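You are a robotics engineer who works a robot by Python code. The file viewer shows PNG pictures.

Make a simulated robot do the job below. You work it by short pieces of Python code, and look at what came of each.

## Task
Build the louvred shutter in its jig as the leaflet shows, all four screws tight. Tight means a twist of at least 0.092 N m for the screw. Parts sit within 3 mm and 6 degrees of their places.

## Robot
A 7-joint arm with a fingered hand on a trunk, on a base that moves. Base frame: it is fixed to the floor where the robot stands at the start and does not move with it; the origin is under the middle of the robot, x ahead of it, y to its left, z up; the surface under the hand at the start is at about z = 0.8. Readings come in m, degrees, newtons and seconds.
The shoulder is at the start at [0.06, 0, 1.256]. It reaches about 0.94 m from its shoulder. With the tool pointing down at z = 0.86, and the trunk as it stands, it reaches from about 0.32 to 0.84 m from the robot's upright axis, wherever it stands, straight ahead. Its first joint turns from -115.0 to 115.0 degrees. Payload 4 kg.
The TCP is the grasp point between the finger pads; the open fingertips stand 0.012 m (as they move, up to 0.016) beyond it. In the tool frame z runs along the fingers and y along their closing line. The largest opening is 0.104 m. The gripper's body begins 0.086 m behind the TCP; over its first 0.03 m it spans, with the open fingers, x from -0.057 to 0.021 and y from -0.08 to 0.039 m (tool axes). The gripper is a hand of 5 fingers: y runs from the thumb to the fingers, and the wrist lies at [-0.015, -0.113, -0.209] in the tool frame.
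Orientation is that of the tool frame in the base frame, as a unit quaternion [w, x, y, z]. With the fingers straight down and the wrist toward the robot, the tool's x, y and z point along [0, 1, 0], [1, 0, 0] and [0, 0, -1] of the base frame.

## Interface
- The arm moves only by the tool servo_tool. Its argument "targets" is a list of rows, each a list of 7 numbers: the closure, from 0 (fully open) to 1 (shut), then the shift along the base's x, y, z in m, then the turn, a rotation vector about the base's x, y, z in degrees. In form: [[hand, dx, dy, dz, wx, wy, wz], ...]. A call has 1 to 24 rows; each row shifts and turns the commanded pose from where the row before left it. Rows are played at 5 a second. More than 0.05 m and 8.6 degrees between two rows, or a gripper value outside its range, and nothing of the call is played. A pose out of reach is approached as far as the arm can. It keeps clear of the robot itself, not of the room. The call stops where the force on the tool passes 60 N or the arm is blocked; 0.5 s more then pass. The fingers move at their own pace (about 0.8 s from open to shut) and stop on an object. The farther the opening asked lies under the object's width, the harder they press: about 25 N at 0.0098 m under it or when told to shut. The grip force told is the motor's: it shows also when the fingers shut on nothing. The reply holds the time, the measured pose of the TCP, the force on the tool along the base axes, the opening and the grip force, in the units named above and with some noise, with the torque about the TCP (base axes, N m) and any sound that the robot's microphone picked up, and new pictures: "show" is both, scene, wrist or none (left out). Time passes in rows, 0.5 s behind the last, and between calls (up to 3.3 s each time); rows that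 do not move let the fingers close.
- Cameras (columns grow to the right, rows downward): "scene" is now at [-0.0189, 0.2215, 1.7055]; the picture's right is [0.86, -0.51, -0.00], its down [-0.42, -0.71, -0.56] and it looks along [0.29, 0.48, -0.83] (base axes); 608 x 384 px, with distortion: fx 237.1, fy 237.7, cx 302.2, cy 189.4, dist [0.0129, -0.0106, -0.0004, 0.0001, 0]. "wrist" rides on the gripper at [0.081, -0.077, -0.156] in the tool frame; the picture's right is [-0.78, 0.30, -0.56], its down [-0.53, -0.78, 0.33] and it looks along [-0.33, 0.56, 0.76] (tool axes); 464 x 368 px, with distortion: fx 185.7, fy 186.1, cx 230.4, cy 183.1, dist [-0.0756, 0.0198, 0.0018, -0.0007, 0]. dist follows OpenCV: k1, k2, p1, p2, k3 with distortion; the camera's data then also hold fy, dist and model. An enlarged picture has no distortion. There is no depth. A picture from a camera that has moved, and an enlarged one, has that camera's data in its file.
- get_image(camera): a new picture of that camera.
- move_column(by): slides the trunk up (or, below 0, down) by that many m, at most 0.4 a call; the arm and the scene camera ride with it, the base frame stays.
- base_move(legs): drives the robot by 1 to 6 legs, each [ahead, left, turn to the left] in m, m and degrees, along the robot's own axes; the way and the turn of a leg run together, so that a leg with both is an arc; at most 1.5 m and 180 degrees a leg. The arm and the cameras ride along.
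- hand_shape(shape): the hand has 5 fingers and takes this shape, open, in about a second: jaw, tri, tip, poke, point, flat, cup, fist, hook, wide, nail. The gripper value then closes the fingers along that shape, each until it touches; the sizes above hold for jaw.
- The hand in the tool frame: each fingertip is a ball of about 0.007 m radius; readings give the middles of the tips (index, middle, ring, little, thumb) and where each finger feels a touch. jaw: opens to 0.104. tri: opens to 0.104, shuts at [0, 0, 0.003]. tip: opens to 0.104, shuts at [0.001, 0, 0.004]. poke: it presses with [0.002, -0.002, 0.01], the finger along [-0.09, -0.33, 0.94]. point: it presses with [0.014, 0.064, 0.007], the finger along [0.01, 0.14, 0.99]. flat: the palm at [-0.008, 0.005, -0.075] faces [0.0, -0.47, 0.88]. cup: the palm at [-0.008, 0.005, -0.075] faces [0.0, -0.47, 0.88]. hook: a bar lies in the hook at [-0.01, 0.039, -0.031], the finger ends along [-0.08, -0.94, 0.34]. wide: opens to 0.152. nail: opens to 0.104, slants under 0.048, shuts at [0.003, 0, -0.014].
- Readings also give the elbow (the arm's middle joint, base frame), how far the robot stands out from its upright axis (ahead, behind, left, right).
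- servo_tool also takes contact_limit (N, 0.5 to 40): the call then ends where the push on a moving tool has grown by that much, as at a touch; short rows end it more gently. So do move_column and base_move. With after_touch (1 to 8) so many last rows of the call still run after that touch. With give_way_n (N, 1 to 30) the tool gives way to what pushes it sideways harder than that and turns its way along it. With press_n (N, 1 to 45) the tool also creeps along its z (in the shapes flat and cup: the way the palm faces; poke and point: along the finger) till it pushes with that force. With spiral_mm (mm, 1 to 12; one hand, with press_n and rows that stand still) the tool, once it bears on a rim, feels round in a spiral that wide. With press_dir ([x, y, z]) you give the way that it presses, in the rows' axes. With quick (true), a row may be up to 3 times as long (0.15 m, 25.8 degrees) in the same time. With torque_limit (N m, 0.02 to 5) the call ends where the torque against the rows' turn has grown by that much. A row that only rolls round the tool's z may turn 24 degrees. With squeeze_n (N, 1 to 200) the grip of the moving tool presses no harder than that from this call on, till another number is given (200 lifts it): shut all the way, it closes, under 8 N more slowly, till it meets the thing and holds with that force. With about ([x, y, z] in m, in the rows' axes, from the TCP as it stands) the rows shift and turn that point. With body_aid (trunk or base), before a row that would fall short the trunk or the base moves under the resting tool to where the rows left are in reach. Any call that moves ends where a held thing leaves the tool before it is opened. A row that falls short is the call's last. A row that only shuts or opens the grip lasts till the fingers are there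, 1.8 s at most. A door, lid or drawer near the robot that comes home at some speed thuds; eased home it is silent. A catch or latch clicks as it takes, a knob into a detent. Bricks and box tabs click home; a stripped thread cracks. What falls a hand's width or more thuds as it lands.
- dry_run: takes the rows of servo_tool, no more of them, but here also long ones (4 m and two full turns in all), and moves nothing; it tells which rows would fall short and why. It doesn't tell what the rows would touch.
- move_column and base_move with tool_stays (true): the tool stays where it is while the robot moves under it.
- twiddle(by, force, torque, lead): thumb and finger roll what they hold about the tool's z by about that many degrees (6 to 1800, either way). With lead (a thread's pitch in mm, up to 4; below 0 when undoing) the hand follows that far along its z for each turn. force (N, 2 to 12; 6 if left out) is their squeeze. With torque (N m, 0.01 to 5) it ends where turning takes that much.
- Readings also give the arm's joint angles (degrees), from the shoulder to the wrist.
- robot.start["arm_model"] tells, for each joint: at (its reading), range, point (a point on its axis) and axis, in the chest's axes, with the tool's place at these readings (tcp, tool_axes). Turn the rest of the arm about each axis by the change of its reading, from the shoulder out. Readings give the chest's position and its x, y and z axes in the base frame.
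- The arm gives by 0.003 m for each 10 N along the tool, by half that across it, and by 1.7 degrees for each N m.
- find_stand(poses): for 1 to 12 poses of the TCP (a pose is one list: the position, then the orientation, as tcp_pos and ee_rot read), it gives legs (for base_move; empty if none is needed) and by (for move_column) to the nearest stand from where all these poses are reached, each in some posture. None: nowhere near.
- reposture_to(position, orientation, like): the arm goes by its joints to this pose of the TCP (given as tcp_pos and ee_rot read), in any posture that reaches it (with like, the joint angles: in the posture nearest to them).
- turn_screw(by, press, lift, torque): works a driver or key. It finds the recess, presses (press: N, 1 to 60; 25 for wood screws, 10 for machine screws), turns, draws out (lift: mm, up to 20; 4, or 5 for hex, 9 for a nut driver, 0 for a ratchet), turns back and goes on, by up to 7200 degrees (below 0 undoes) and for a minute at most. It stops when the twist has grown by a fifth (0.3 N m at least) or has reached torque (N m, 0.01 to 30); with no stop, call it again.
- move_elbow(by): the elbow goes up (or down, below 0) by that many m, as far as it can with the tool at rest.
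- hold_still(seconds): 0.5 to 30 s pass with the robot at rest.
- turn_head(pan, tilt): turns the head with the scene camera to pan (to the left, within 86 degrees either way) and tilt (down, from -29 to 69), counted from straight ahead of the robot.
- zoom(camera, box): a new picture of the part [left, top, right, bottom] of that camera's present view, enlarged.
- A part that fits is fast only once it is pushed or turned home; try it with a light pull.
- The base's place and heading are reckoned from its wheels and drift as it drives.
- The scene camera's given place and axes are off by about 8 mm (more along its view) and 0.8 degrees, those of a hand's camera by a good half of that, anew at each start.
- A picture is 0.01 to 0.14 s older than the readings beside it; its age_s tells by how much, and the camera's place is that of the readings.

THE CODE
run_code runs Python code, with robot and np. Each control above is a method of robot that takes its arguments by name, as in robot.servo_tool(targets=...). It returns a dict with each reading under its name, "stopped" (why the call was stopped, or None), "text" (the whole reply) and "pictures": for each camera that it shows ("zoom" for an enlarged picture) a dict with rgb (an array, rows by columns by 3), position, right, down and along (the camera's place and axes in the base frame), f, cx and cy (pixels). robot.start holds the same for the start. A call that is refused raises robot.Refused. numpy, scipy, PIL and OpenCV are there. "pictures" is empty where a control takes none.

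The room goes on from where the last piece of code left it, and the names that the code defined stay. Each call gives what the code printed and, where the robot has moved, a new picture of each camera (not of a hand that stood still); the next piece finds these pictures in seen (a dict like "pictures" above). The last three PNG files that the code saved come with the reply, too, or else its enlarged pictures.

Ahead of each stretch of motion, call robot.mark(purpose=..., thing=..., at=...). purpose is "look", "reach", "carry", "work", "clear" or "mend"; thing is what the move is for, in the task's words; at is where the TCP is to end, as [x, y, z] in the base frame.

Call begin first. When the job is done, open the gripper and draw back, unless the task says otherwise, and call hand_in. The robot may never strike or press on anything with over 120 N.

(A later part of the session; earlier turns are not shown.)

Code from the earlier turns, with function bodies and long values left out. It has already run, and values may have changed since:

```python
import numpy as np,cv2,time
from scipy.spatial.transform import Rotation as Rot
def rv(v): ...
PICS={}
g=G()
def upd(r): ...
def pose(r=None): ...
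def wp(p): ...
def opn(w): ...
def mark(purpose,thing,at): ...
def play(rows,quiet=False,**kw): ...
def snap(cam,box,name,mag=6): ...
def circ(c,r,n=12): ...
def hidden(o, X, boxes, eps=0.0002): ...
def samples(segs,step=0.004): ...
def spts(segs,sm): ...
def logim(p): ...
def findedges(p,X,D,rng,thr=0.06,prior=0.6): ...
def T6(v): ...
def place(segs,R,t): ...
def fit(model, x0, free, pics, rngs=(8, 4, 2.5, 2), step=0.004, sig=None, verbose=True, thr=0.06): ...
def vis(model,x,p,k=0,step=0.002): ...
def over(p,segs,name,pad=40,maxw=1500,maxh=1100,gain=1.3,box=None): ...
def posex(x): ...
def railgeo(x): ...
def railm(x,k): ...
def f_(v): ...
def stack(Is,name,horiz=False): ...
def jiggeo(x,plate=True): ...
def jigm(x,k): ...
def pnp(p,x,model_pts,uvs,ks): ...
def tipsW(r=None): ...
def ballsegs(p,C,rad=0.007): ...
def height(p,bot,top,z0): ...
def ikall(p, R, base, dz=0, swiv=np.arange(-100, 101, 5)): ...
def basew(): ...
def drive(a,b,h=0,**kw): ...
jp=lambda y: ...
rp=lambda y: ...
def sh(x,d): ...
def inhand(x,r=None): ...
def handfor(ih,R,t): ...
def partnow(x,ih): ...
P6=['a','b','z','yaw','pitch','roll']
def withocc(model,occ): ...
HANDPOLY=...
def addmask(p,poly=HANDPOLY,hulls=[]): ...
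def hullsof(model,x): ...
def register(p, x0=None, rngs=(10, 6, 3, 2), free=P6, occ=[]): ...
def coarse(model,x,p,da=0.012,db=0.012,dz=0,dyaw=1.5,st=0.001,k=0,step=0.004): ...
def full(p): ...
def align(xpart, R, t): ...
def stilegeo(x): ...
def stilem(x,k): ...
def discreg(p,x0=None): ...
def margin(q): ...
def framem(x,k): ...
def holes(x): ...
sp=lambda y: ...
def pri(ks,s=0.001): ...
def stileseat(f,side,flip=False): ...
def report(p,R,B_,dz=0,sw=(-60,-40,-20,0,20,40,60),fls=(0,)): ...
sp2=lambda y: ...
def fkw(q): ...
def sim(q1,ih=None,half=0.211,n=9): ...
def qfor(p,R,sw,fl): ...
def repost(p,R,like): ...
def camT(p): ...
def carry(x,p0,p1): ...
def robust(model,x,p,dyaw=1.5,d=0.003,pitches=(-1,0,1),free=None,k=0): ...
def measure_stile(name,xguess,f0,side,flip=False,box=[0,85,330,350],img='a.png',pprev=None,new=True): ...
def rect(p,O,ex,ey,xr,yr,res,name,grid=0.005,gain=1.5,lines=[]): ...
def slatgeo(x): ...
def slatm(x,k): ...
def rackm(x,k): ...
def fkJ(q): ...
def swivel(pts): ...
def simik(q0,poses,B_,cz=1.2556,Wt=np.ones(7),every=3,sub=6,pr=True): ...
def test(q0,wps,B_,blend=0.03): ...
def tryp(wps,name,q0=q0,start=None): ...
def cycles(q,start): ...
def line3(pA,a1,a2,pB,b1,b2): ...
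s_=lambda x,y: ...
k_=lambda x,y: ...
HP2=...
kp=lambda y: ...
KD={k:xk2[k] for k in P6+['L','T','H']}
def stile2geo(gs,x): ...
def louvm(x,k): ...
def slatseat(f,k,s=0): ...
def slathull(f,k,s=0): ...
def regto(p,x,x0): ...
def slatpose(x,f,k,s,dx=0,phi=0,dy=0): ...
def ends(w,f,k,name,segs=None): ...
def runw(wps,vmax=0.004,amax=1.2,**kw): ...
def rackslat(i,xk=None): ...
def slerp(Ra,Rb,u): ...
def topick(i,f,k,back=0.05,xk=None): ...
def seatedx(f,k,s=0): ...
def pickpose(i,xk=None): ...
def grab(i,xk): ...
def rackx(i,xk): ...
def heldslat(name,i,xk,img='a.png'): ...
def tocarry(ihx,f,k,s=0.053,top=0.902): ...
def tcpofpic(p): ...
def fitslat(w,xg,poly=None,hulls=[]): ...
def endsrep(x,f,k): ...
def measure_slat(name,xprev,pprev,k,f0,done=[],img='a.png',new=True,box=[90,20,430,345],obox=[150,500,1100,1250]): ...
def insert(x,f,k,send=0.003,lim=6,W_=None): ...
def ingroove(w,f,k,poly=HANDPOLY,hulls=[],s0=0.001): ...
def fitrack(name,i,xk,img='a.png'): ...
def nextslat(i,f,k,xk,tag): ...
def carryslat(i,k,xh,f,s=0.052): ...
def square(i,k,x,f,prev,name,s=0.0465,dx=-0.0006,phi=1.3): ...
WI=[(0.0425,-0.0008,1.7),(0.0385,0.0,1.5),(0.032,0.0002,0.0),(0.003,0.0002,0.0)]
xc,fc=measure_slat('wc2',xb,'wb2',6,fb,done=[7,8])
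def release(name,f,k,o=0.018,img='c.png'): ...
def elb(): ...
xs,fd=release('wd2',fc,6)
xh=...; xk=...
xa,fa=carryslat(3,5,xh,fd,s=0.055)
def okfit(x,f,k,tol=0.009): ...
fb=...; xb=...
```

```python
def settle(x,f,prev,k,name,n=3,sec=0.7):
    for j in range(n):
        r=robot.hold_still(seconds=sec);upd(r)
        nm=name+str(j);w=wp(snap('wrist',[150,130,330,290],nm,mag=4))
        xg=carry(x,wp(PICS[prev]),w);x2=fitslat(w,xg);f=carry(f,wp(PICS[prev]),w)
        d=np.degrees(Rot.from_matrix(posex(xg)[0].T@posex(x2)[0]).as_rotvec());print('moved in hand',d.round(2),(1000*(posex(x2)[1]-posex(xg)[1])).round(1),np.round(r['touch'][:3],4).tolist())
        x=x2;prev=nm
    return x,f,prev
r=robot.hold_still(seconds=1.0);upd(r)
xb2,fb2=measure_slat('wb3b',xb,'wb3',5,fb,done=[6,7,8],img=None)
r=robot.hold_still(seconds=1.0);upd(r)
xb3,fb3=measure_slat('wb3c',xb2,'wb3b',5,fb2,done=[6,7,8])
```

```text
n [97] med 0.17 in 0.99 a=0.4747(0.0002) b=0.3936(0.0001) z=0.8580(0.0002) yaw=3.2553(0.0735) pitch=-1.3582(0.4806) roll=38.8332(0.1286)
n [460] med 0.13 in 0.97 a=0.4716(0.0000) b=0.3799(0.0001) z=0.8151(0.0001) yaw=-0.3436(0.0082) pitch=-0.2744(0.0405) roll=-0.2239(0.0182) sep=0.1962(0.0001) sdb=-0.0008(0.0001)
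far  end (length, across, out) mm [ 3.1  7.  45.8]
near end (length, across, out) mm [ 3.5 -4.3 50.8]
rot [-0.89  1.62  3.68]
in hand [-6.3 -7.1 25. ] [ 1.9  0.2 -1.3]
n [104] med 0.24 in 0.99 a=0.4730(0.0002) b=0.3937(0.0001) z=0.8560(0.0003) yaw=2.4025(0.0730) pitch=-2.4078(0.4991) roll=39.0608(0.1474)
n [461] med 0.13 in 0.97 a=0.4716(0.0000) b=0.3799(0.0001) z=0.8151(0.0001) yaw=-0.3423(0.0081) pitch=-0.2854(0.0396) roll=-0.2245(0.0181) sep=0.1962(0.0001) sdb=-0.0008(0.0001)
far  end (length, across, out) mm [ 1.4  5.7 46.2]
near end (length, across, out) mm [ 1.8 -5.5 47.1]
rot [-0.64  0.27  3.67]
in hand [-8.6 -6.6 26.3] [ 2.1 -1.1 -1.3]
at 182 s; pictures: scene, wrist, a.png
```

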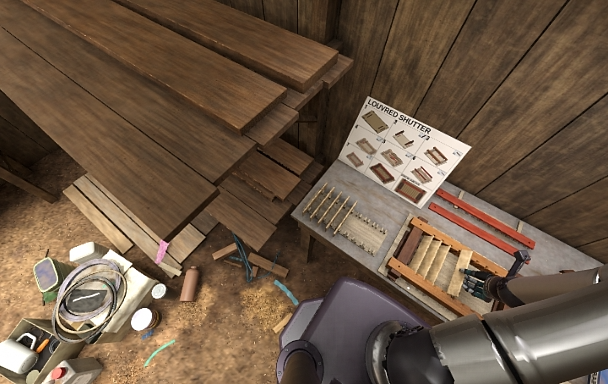

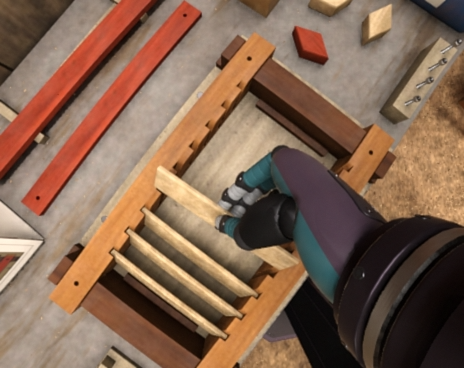

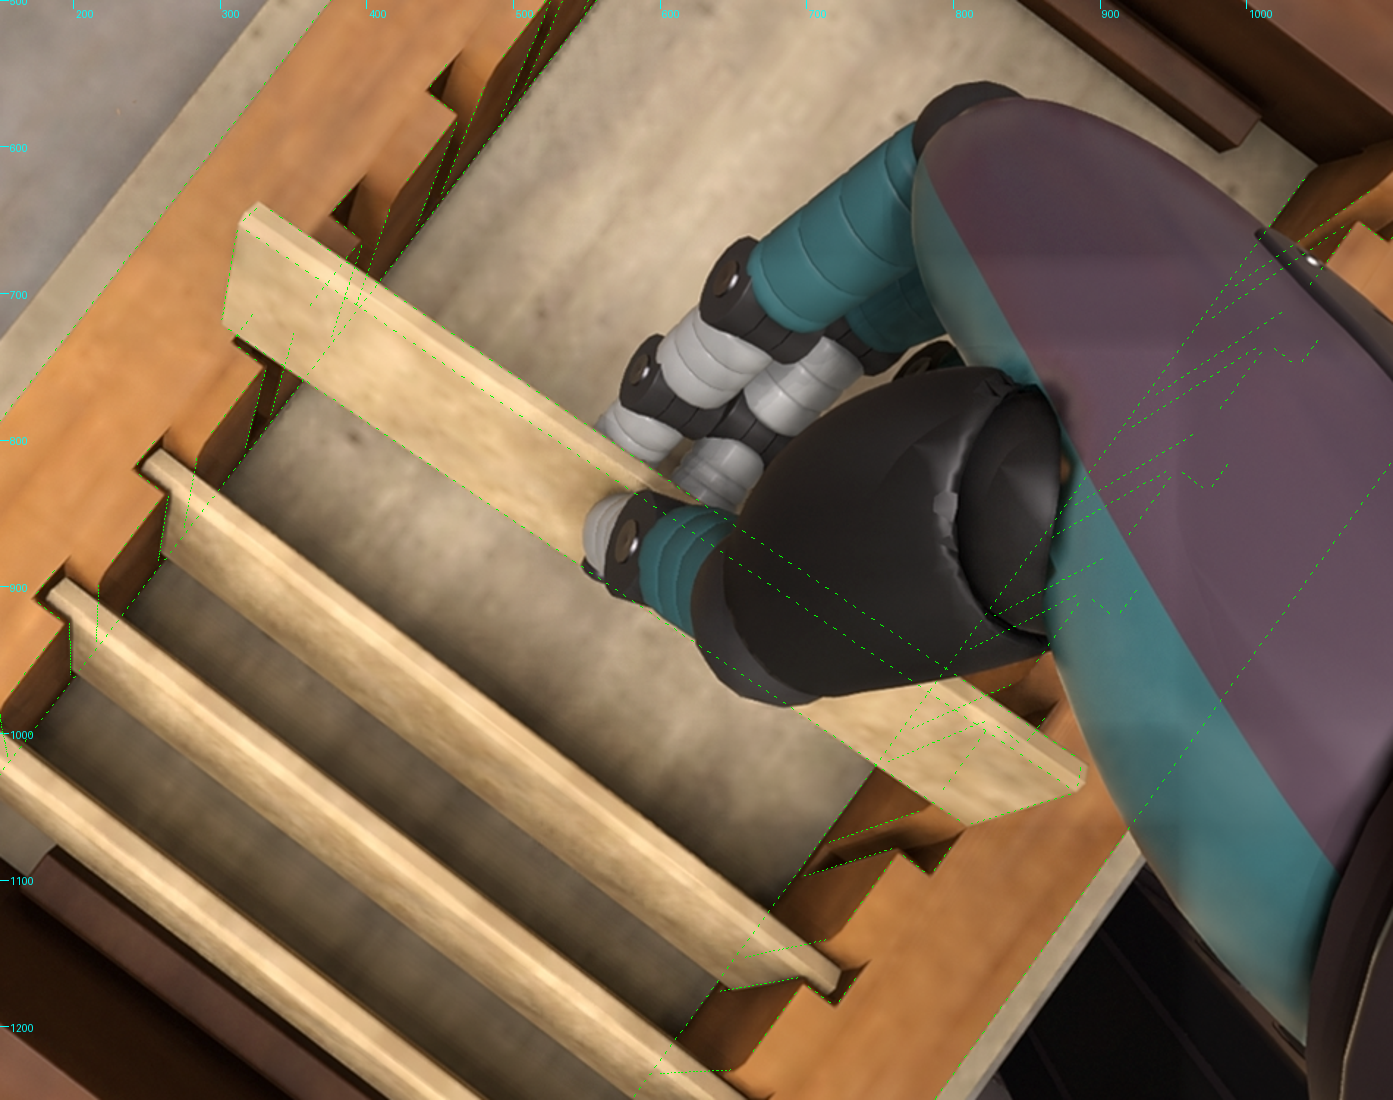

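```python
w=wp(PICS['wb3c']);A=addmask(dict(w),HP2)
print(slatm(xb3,0) if False else '')
C=np.array(w['position']);
for dd in (-0.003,0,0.003,0.006):
  for dp in (-1.5,0,1.5):
    t=posex(xb3)[1];u=(t-C)/np.linalg.norm(t-C);t2=t+u*dd
    x0=dict(xb3,a=t2[0],b=t2[1],z=t2[2],pitch=xb3['pitch']+dp)
    x=fit(slatm,x0,P6,[A],rngs=(8,5,3,2),step=0.0015);endsrep(x,fb3,5)
over(w,vis(slatm,x,w,step=0.001),'a.png',box=[280,620,420,760],gain=1.0,maxw=800,maxh=800)
over(w,vis(slatm,x,w,step=0.001),'b.png',box=[760,940,920,1100],gain=1.0,maxw=800,maxh=800)
```

```text
n [282] med 0.25 in 0.96 a=0.4730(0.0001) b=0.3937(0.0001) z=0.8560(0.0002) yaw=2.4254(0.0449) pitch=-2.2806(0.3000) roll=39.0622(0.0896)
far  end (length, across, out) mm [ 1.5  5.6 46.1]
near end (length, across, out) mm [ 1.8 -5.4 47.3]
rot [-0.65  0.39  3.61]
n [282] med 0.25 in 0.96 a=0.4730(0.0001) b=0.3937(0.0001) z=0.8560(0.0002) yaw=2.4254(0.0449) pitch=-2.2809(0.3000) roll=39.0622(0.0896)
far  end (length, across, out) mm [ 1.5  5.6 46.1]
near end (length, across, out) mm [ 1.8 -5.4 47.3]
rot [-0.65  0.39  3.61]
n [282] med 0.25 in 0.96 a=0.4730(0.0001) b=0.3937(0.0001) z=0.8560(0.0002) yaw=2.4253(0.0449) pitch=-2.2812(0.3000) roll=39.0622(0.0896)
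far  end (length, across, out) mm [ 1.5  5.6 46.1]
near end (length, across, out) mm [ 1.8 -5.4 47.3]
rot [-0.65  0.39  3.61]
n [282] med 0.25 in 0.96 a=0.4730(0.0001) b=0.3937(0.0001) z=0.8560(0.0002) yaw=2.4254(0.0449) pitch=-2.2805(0.2999) roll=39.0623(0.0896)
far  end (length, across, out) mm [ 1.5  5.6 46.1]
near end (length, across, out) mm [ 1.8 -5.4 47.3]
rot [-0.65  0.39  3.61]
n [282] med 0.25 in 0.96 a=0.4730(0.0001) b=0.3937(0.0001) z=0.8560(0.0002) yaw=2.4254(0.0449) pitch=-2.2806(0.3000) roll=39.0623(0.0896)
far  end (length, across, out) mm [ 1.5  5.6 46.1]
near end (length, across, out) mm [ 1.8 -5.4 47.3]
rot [-0.65  0.39  3.61]
n [282] med 0.25 in 0.96 a=0.4730(0.0001) b=0.3937(0.0001) z=0.8560(0.0002) yaw=2.4253(0.0449) pitch=-2.2811(0.2999) roll=39.0622(0.0896)
far  end (length, across, out) mm [ 1.5  5.6 46.1]
near end (length, across, out) mm [ 1.8 -5.4 47.3]
rot [-0.65  0.39  3.61]
n [282] med 0.25 in 0.96 a=0.4730(0.0001) b=0.3937(0.0001) z=0.8560(0.0002) yaw=2.4255(0.0449) pitch=-2.2803(0.3000) roll=39.0623(0.0896)
far  end (length, across, out) mm [ 1.5  5.6 46.1]
near end (length, across, out) mm [ 1.8 -5.4 47.3]
rot [-0.65  0.39  3.61]
n [282] med 0.25 in 0.96 a=0.4730(0.0001) b=0.3937(0.0001) z=0.8560(0.0002) yaw=2.4253(0.0449) pitch=-2.2813(0.3000) roll=39.0622(0.0896)
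far  end (length, across, out) mm [ 1.5  5.6 46.1]
near end (length, across, out) mm [ 1.8 -5.4 47.3]
rot [-0.65  0.39  3.61]
n [282] med 0.25 in 0.96 a=0.4730(0.0001) b=0.3937(0.0001) z=0.8560(0.0002) yaw=2.4256(0.0449) pitch=-2.2799(0.3000) roll=39.0623(0.0896)
far  end (length, across, out) mm [ 1.5  5.6 46.1]
near end (length, across, out) mm [ 1.8 -5.4 47.3]
rot [-0.65  0.39  3.61]
n [265] med 0.38 in 0.92 a=0.4745(0.0001) b=0.3946(0.0001) z=0.8517(0.0002) yaw=2.3887(0.0567) pitch=-2.4910(0.3533) roll=39.8343(0.1025)
far  end (length, across, out) mm [ 3.   3.8 42.5]
near end (length, across, out) mm [ 3.3 -7.6 43.2]
rot [0.13 0.23 3.71]
n [282] med 0.25 in 0.96 a=0.4730(0.0001) b=0.3937(0.0001) z=0.8560(0.0002) yaw=2.4254(0.0449) pitch=-2.2813(0.3000) roll=39.0619(0.0896)
far  end (length, across, out) mm [ 1.5  5.6 46.1]
near end (length, across, out) mm [ 1.8 -5.4 47.3]
rot [-0.65  0.39  3.61]
n [264] med 0.28 in 0.95 a=0.4718(0.0001) b=0.3941(0.0001) z=0.8537(0.0002) yaw=2.4217(0.0492) pitch=-2.2621(0.3174) roll=39.4649(0.0910)
far  end (length, across, out) mm [ 0.3  4.5 44.1]
near end (length, across, out) mm [ 0.6 -6.5 45.4]
rot [-0.24  0.41  3.59]
at 182 s; pictures: a.png, b.png
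```

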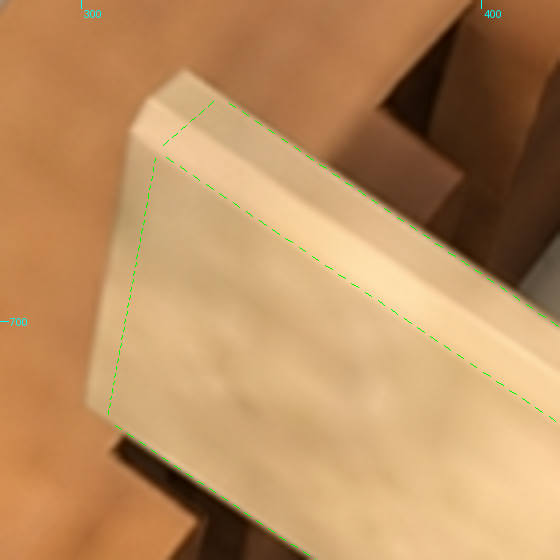

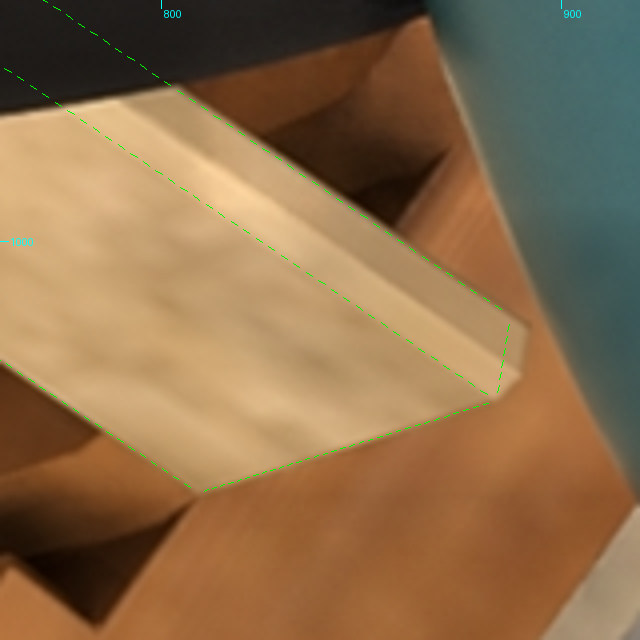

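```python
def fitslat(w,xg,poly=None,hulls=[]):
    A=addmask(dict(w),HP2 if poly is None else poly,hulls=hulls)
    import io,contextlib
    with contextlib.redirect_stdout(io.StringIO()):
        x=robust(slatm,xg,A,dyaw=3.0,d=0.003,pitches=(-3,-1.5,0,1.5,3))
    return fit(slatm,x,P6,[A],rngs=(8,5,3,2),step=0.0015)
xb3=fitslat(wp(PICS['wb3c']),xb3)
xb,fb=square(3,5,xb3,fb3,'wb3c','wb3d',s=0.046)
```

```text
n [282] med 0.25 in 0.96 a=0.4730(0.0001) b=0.3937(0.0001) z=0.8560(0.0002) yaw=2.4254(0.0449) pitch=-2.2806(0.3000) roll=39.0623(0.0896)
t 183.5 p [0.4743 0.3755 0.876 ] y [ 0.175 -0.827 -0.535] z [ 0.231  0.563 -0.794] F [-0.1 -0.2  1. ] M [ 0.01 -0.   -0.01] open 0.0 grip 25.4 q [36.7, 57.8, 4.6, 112.0, -32.2, -6.4, 87.5] | stop: None | touch: [[0.0061, 0.0033, 0.0044], [-0.0104, -0.0008, 0.0025], [-0.0253, -0.0028, -0.0007], -, [-0.0014, -0.0039, 0.0028]] ; joints allow a turn about the tool's z of: [170.0, -360.0]
short by mm [0.4 1.5 0.9]
n [288] med 0.28 in 0.99 a=0.4712(0.0001) b=0.3933(0.0000) z=0.8556(0.0002) yaw=-0.4902(0.0539) pitch=1.9879(0.3513) roll=39.8105(0.0922)
n [469] med 0.14 in 0.97 a=0.4725(0.0000) b=0.3791(0.0001) z=0.8152(0.0001) yaw=-0.3718(0.0082) pitch=-0.3678(0.0387) roll=-0.1995(0.0181) sep=0.1961(0.0001) sdb=-0.0008(0.0001)
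far  end (length, across, out) mm [-1.1 -2.1 43.2]
near end (length, across, out) mm [-0.9  2.1 49. ]
rot [ 0.01  1.91 -1.39]
in hand [-8.7 -4.3 25.5] [ 2.3 -0.5 -2.8]
at 184 s; pictures: scene, wrist, a.png, b.png
```

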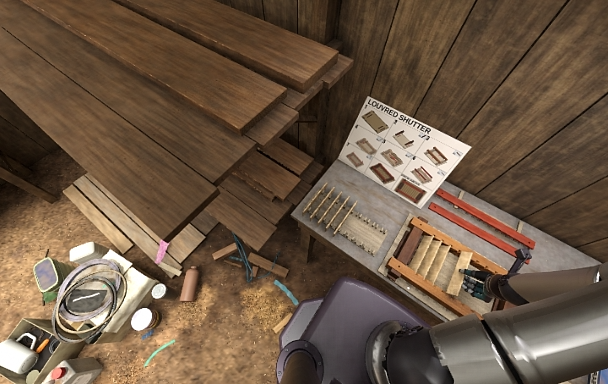

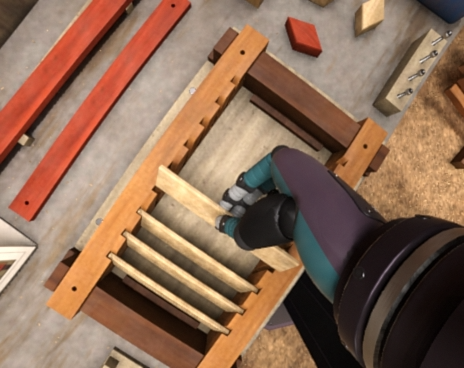

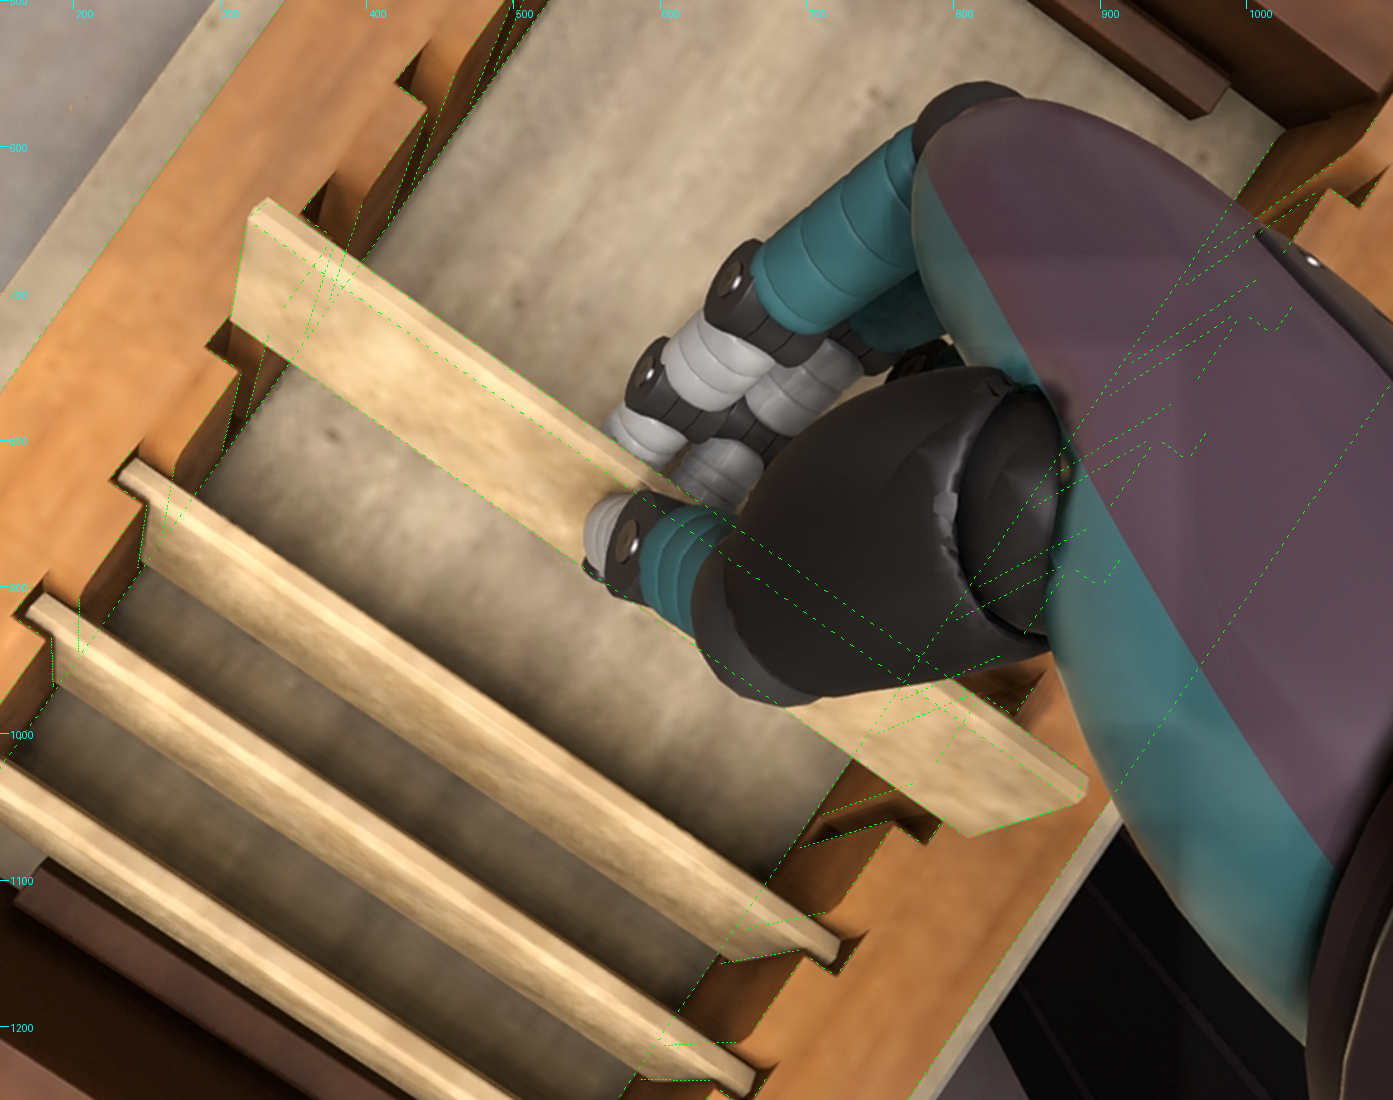

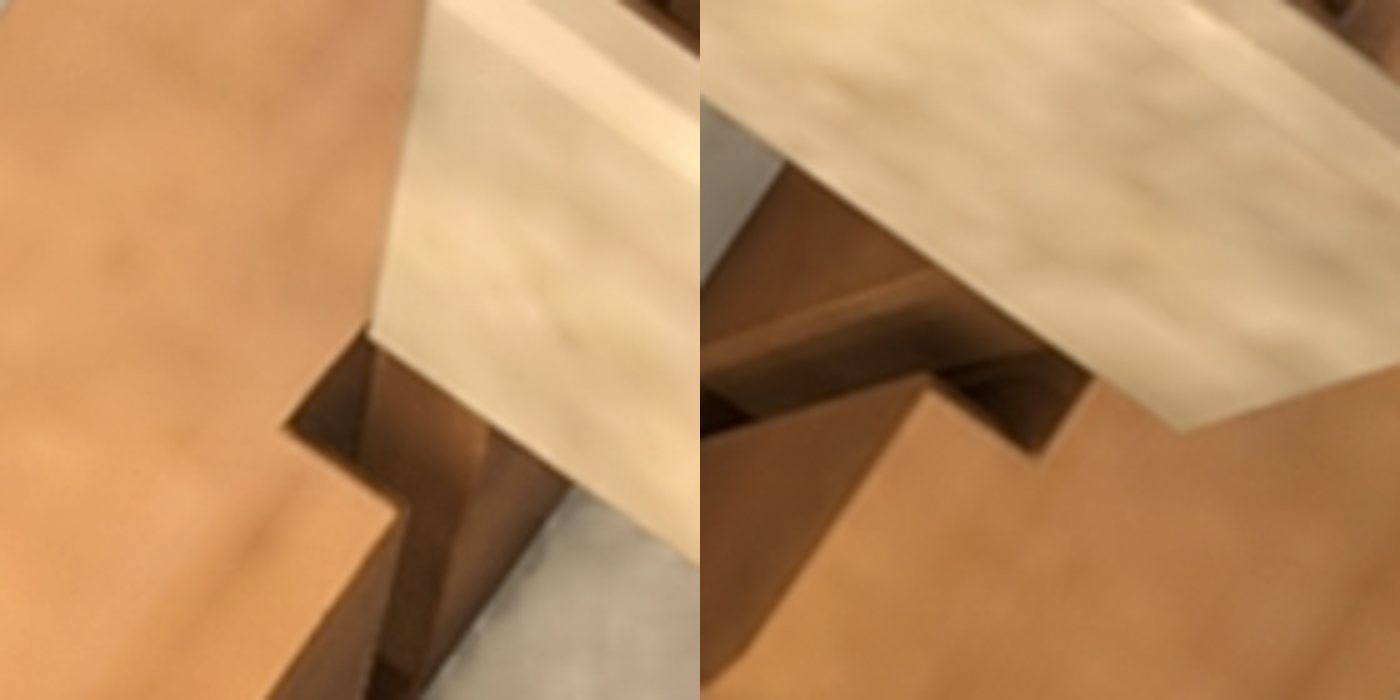

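```python
r=insert(xb,fb,5,W_=WI)
xc,fc=measure_slat('wc3',xb,'wb3d',5,fb,done=[6,7,8])
```

```text
t 186.0 p [0.4749 0.3882 0.8599] y [ 0.193 -0.826 -0.53 ] z [ 0.265  0.564 -0.782] F [-0.8  1.4  0.6] M [0.1  0.1  0.04] open 0.0 grip 25.7 q [32.0, 60.6, 0.8, 112.8, -31.8, -13.1, 90.4] | stop: stopped in row 10: the force on the tool changed by as much as was asked; the commanded pose now lies on the row's line, as far along as the tool got | touch: [[0.0047, 0.0043, 0.0048], [-0.0105, 0.0002, 0.0031], [-0.0261, -0.0044, -0.0005], -, [-0.0006, -0.0037, 0.0029]] ; joints allow a turn about the tool's z of: [170.0, -360.0] ; stopped in row 10: the force on the tool changed by as much as was asked; the commanded pose now lies on the row's line, as far along as the tool got
short by mm (slat axes) [ 0.  -0.6 22.5] F [-0.8  1.4 -0.4]
n [210] med 0.38 in 0.71 a=0.4669(0.0001) b=0.4046(0.0001) z=0.8435(0.0004) yaw=2.2901(0.0642) pitch=-5.0222(0.3497) roll=36.0436(0.1130)
n [481] med 0.13 in 0.96 a=0.4720(0.0000) b=0.3787(0.0001) z=0.8134(0.0001) yaw=-0.3353(0.0076) pitch=-0.2809(0.0378) roll=-0.1201(0.0152) sep=0.1961(0.0001) sdb=-0.0009(0.0001)
far  end (length, across, out) mm [-5.4 10.6 33.4]
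near end (length, across, out) mm [-4.6 -5.6 28. ]
rot [-3.7  -1.94  5.22]
in hand [-12.8  -6.4  19.9] [-1.5 -2.4  2.4]
at 186 s; pictures: scene, wrist, a.png
```

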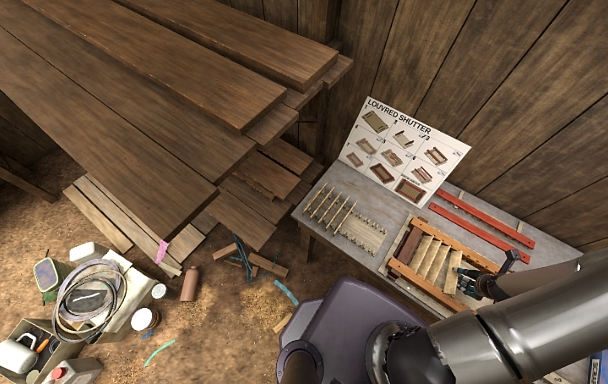

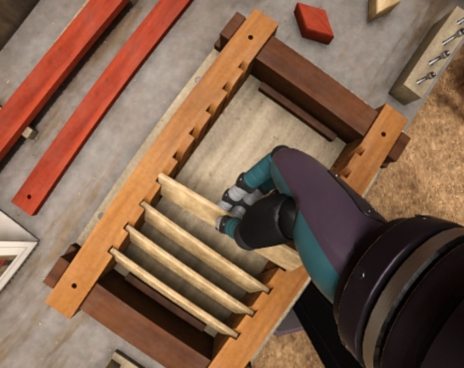

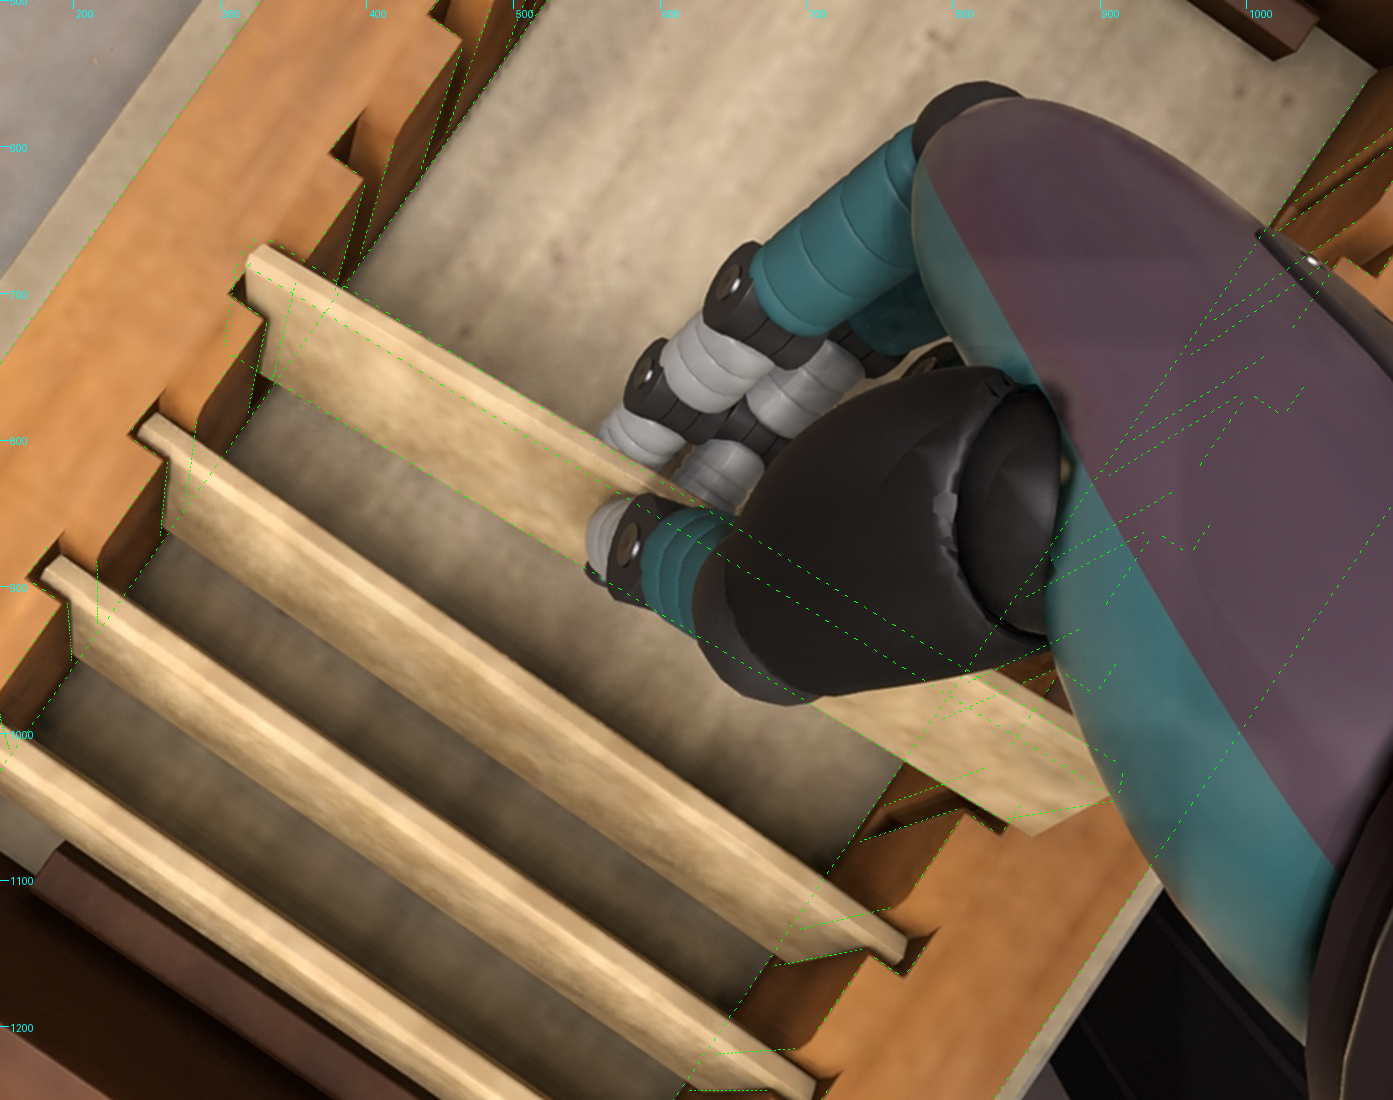

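```python
w=wp(PICS['wc3']);A=addmask(dict(w),HP2)
def slatin(f,k,s,phi,dx,dy=0,psi=0):
    Rs,ts=slatseat(f,k,s);R=Rs@rv([0,phi,psi]);t=ts+Rs[:,0]*dx+Rs[:,1]*dy
    y,pi,ro=Rot.from_matrix(R).as_euler('ZYX',degrees=True)
    return dict(KD,a=t[0],b=t[1],z=t[2],yaw=y,pitch=pi,roll=ro)
def stilehulls(f):
    R,t=posex(f);out=[]
    return out
# mask the part of the far end hidden by the stile
import cv2
res=[]
for s,phi in((0.028,9),(0.03,7),(0.026,11)):
    x=fit(slatm,slatin(fc,5,s,phi,-0.002),P6,[A],rngs=(10,6,3,2),step=0.0015);endsrep(x,fc,5);res.append(x)
xc=res[0]
over(w,vis(slatm,xc,w,step=0.001),'a.png',box=[250,600,950,1120],gain=1.0)
ends(w,fc,5,'b.png')
```

```text
n [258] med 0.37 in 0.9 a=0.4696(0.0002) b=0.4066(0.0001) z=0.8354(0.0003) yaw=5.2135(0.0888) pitch=8.4933(0.4579) roll=40.0034(0.0940)
far  end (length, across, out) mm [-3.8 -3.   7.2]
near end (length, across, out) mm [-0.8  0.6 39.1]
rot [-0.3  10.47 -1.15]
n [203] med 0.35 in 0.73 a=0.4651(0.0001) b=0.4040(0.0001) z=0.8468(0.0003) yaw=2.7282(0.0600) pitch=-2.9775(0.3310) roll=46.0014(0.1399)
far  end (length, across, out) mm [-7.  10.8 33.5]
near end (length, across, out) mm [-6.5 -2.4 33.8]
rot [6.21 0.32 4.3 ]
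n [257] med 0.34 in 0.89 a=0.4700(0.0002) b=0.4065(0.0000) z=0.8360(0.0002) yaw=5.2761(0.0794) pitch=8.8180(0.4174) roll=39.9166(0.0880)
far  end (length, across, out) mm [-3.5 -2.9  7.3]
near end (length, across, out) mm [-0.4  1.2 40.1]
rot [-0.41 10.76 -1.3 ]
at 186 s; pictures: a.png, b.png
```

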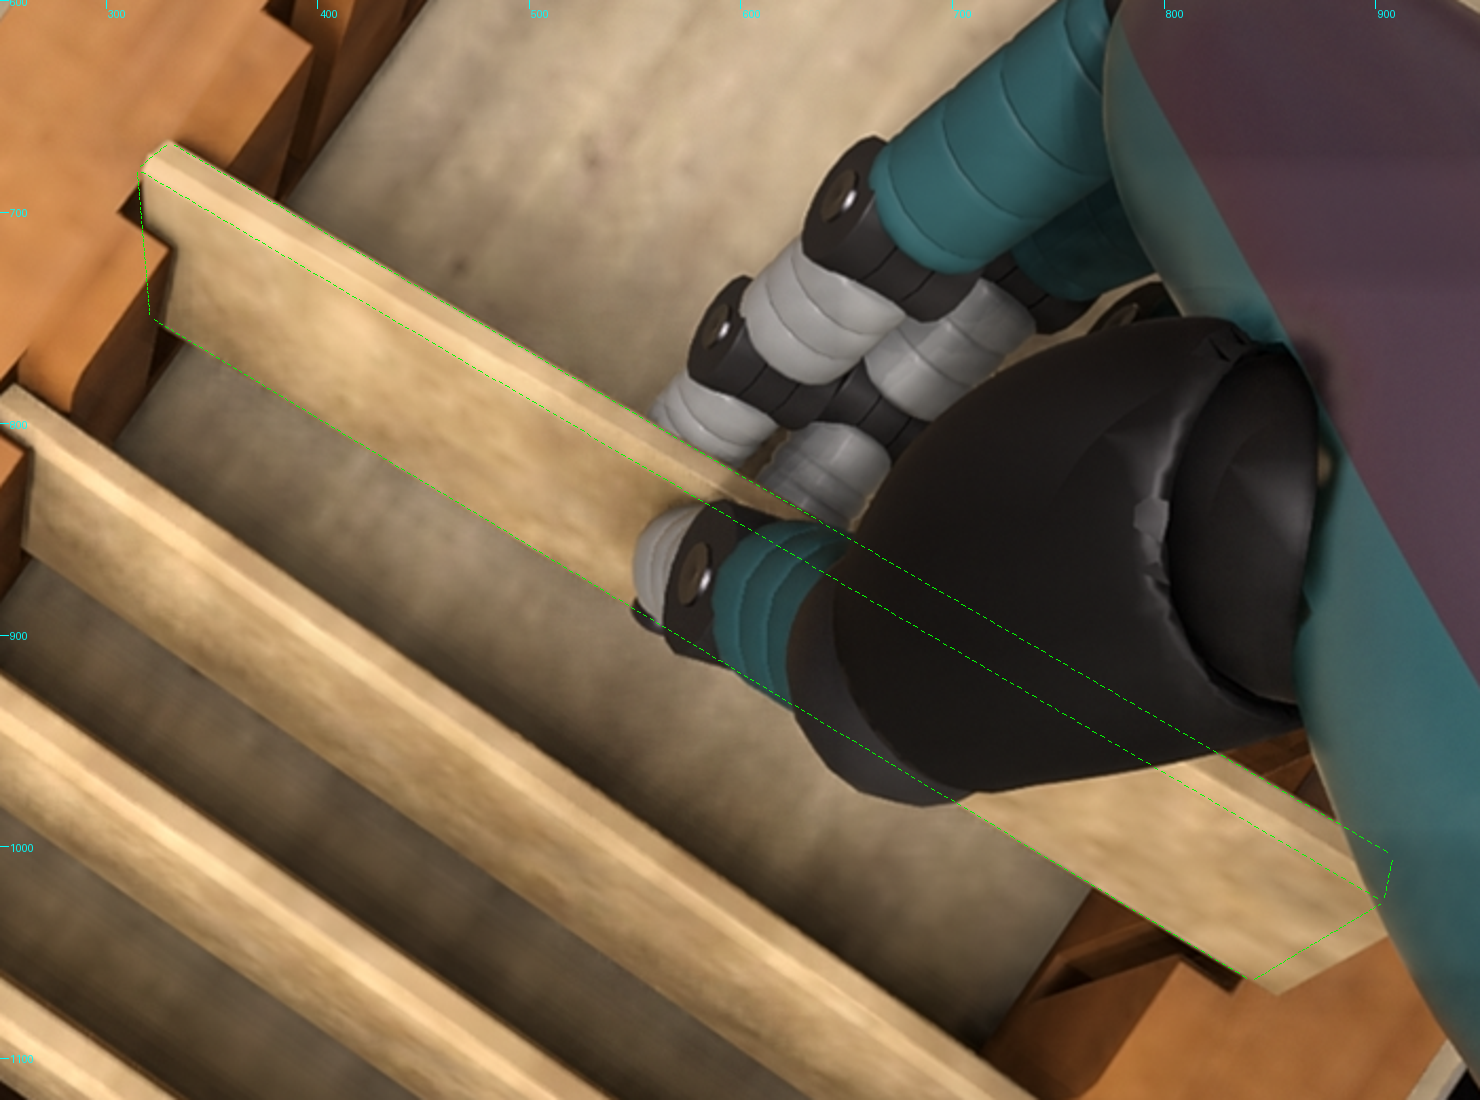

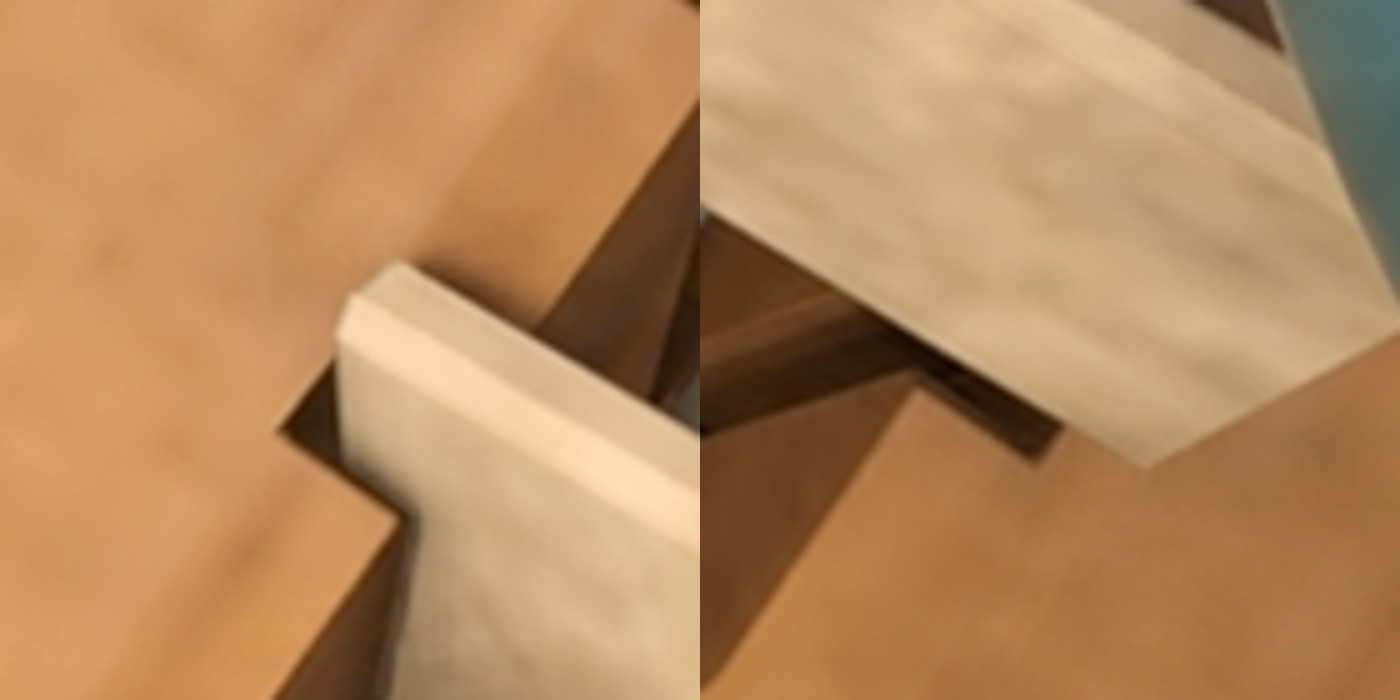

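```python
def modin(f,k):
    return lambda x,kk: slatm(slatin(f,k,x['s'],x['phi'],x['dx'],x['dy'],x['psi']),kk)
hid=np.array([[300,705],[332,712],[335,760],[300,770]],float)
A=addmask(dict(w),HP2)
for s,phi,dx in((0.029,9,-0.004),(0.028,9.5,-0.005),(0.03,8,-0.003),(0.027,10,-0.004)):
    y=fit(modin(fc,5),dict(s=s,phi=phi,dx=dx,dy=0,psi=0),['s','phi','dx','psi','dy'],[A],rngs=(8,5,3,2),step=0.0015)
    x=slatin(fc,5,y['s'],y['phi'],y['dx'],y['dy'],y['psi']);endsrep(x,fc,5);res.append(x)
xc=res[3]
over(w,vis(slatm,xc,w,step=0.001),'a.png',box=[250,600,950,1120],gain=1.0)
```

```text
n [195] med 0.38 in 0.84 s=0.0473(0.0002) phi=9.5397(0.3407) dx=-0.0100(0.0002) psi=-0.6570(0.2059) dy=0.0109(0.0001)
far  end (length, across, out) mm [-11.2   9.9  32.7]
near end (length, across, out) mm [-8.8 11.9 61.8]
rot [-0.    9.54 -0.66]
n [259] med 0.47 in 0.78 s=0.0265(0.0001) phi=9.1872(0.2843) dx=-0.0047(0.0001) psi=-0.2963(0.1745) dy=0.0007(0.0001)
far  end (length, across, out) mm [-5.8  0.3 12.5]
near end (length, across, out) mm [-3.6  1.2 40.5]
rot [ 0.    9.19 -0.3 ]
n [187] med 0.48 in 0.76 s=0.0344(0.0003) phi=18.8123(0.3618) dx=0.0013(0.0002) psi=-6.8410(0.2246) dy=0.0038(0.0002)
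far  end (length, across, out) mm [-4.  -6.5  6.2]
near end (length, across, out) mm [ 6.7 14.1 62.7]
rot [-0.   18.81 -6.84]
n [261] med 0.48 in 0.78 s=0.0265(0.0001) phi=9.1742(0.2938) dx=-0.0047(0.0001) psi=-0.2876(0.1803) dy=0.0007(0.0001)
far  end (length, across, out) mm [-5.8  0.3 12.5]
near end (length, across, out) mm [-3.6  1.2 40.5]
rot [-0.    9.17 -0.29]
at 186 s; pictures: a.png
```

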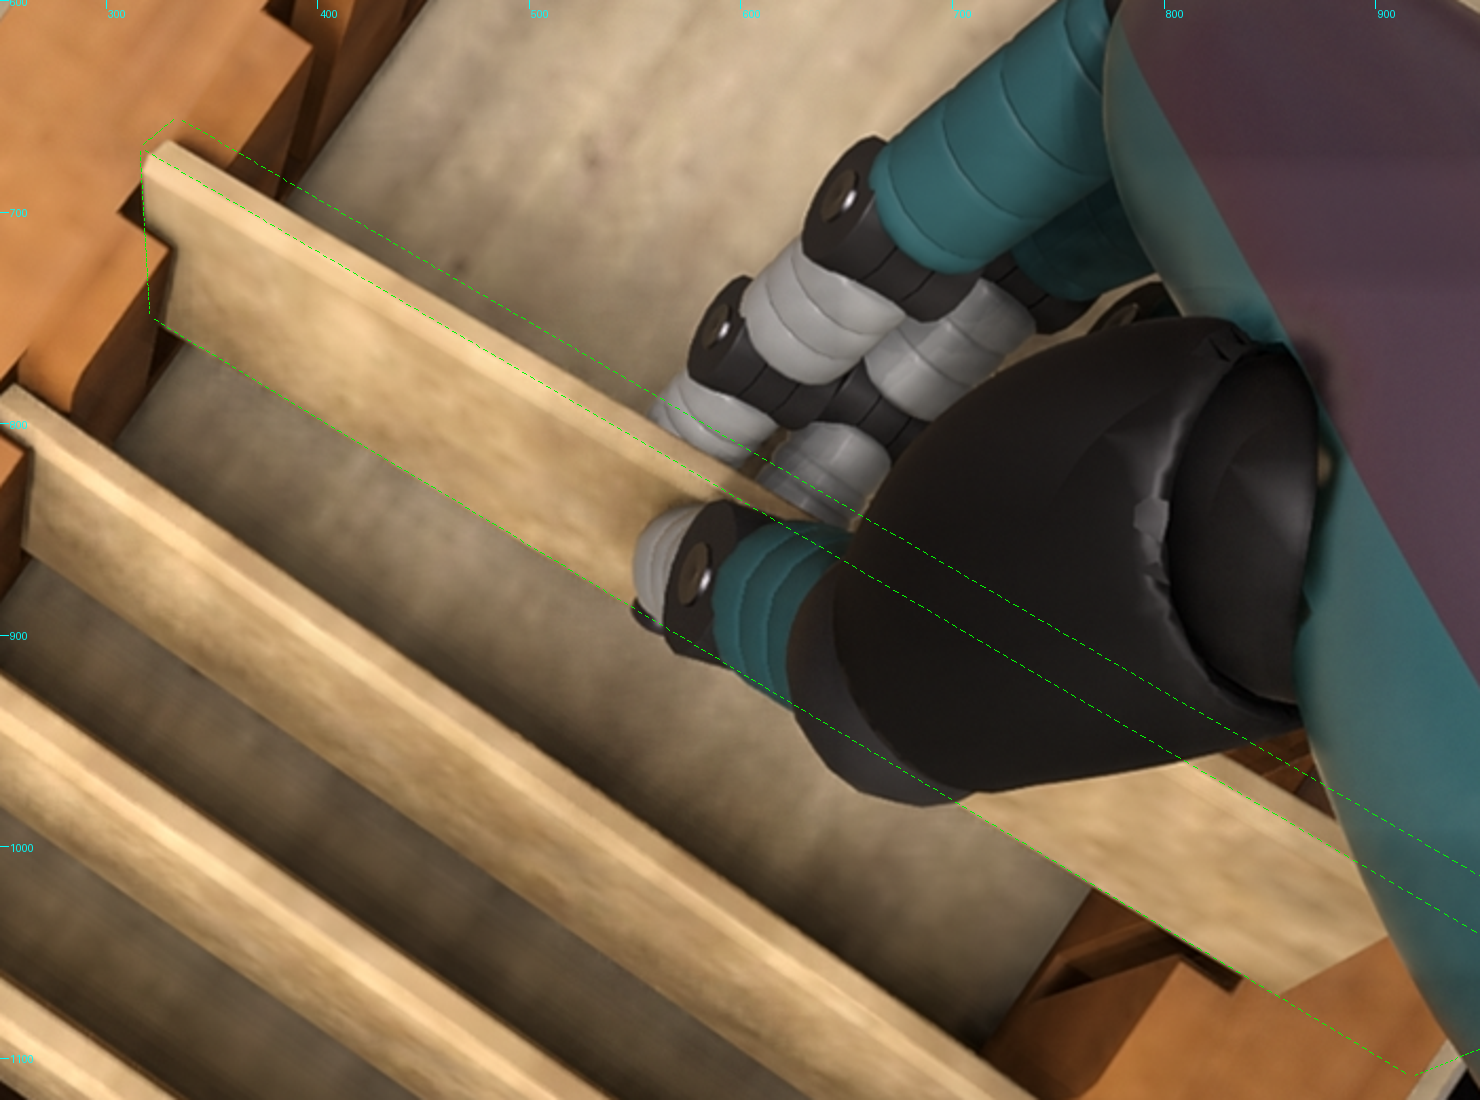

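```python
xc=res[4]
wps=[slatpose(xc,fc,5,0.036,-0.003,5.5),slatpose(xc,fc,5,0.0415,-0.0003,2.2)]
mark('mend','slat',wps[-1][0])
r=runw(wps,vmax=0.004,amax=1.6,contact_limit=6)
xb,fb=measure_slat('wb3e',xc,'wc3',5,fc,done=[6,7,8])
ends(wp(PICS['wb3e']),fb,5,'b.png')
```

```text
t 187.6 p [0.4743 0.3769 0.8715] y [ 0.178 -0.841 -0.511] z [ 0.377  0.538 -0.754] F [-0.1  1.8  1.7] M [ 0.04  0.1  -0.03] open 0.0 grip 25.4 q [32.6, 60.2, -1.1, 115.9, -28.6, -21.6, 90.3] | stop: None | touch: [[0.0083, 0.0041, 0.0058], [-0.0102, -0.0003, 0.0026], [-0.0265, -0.0037, -0.0016], -, [-0.0008, -0.0041, 0.0026]] ; joints allow a turn about the tool's z of: [180.0, -330.0]
short by mm [-1.4 -0.6 -0.1]
n [267] med 0.22 in 0.98 a=0.4714(0.0001) b=0.3952(0.0000) z=0.8510(0.0001) yaw=0.1671(0.0472) pitch=-0.0304(0.3059) roll=37.4101(0.0830)
n [501] med 0.15 in 0.95 a=0.4714(0.0000) b=0.3785(0.0000) z=0.8154(0.0001) yaw=-0.4314(0.0076) pitch=-0.3539(0.0374) roll=-0.3155(0.0163) sep=0.1962(0.0001) sdb=-0.0009(0.0001)
far  end (length, across, out) mm [ 0.2 -0.4 39.6]
near end (length, across, out) mm [ 0.3 -1.9 42.1]
rot [-2.27  0.81  0.5 ]
in hand [-12.2  -5.4  24.2] [ 0.1  7.2 -2.1]
at 188 s; pictures: scene, wrist, a.png, b.png
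```

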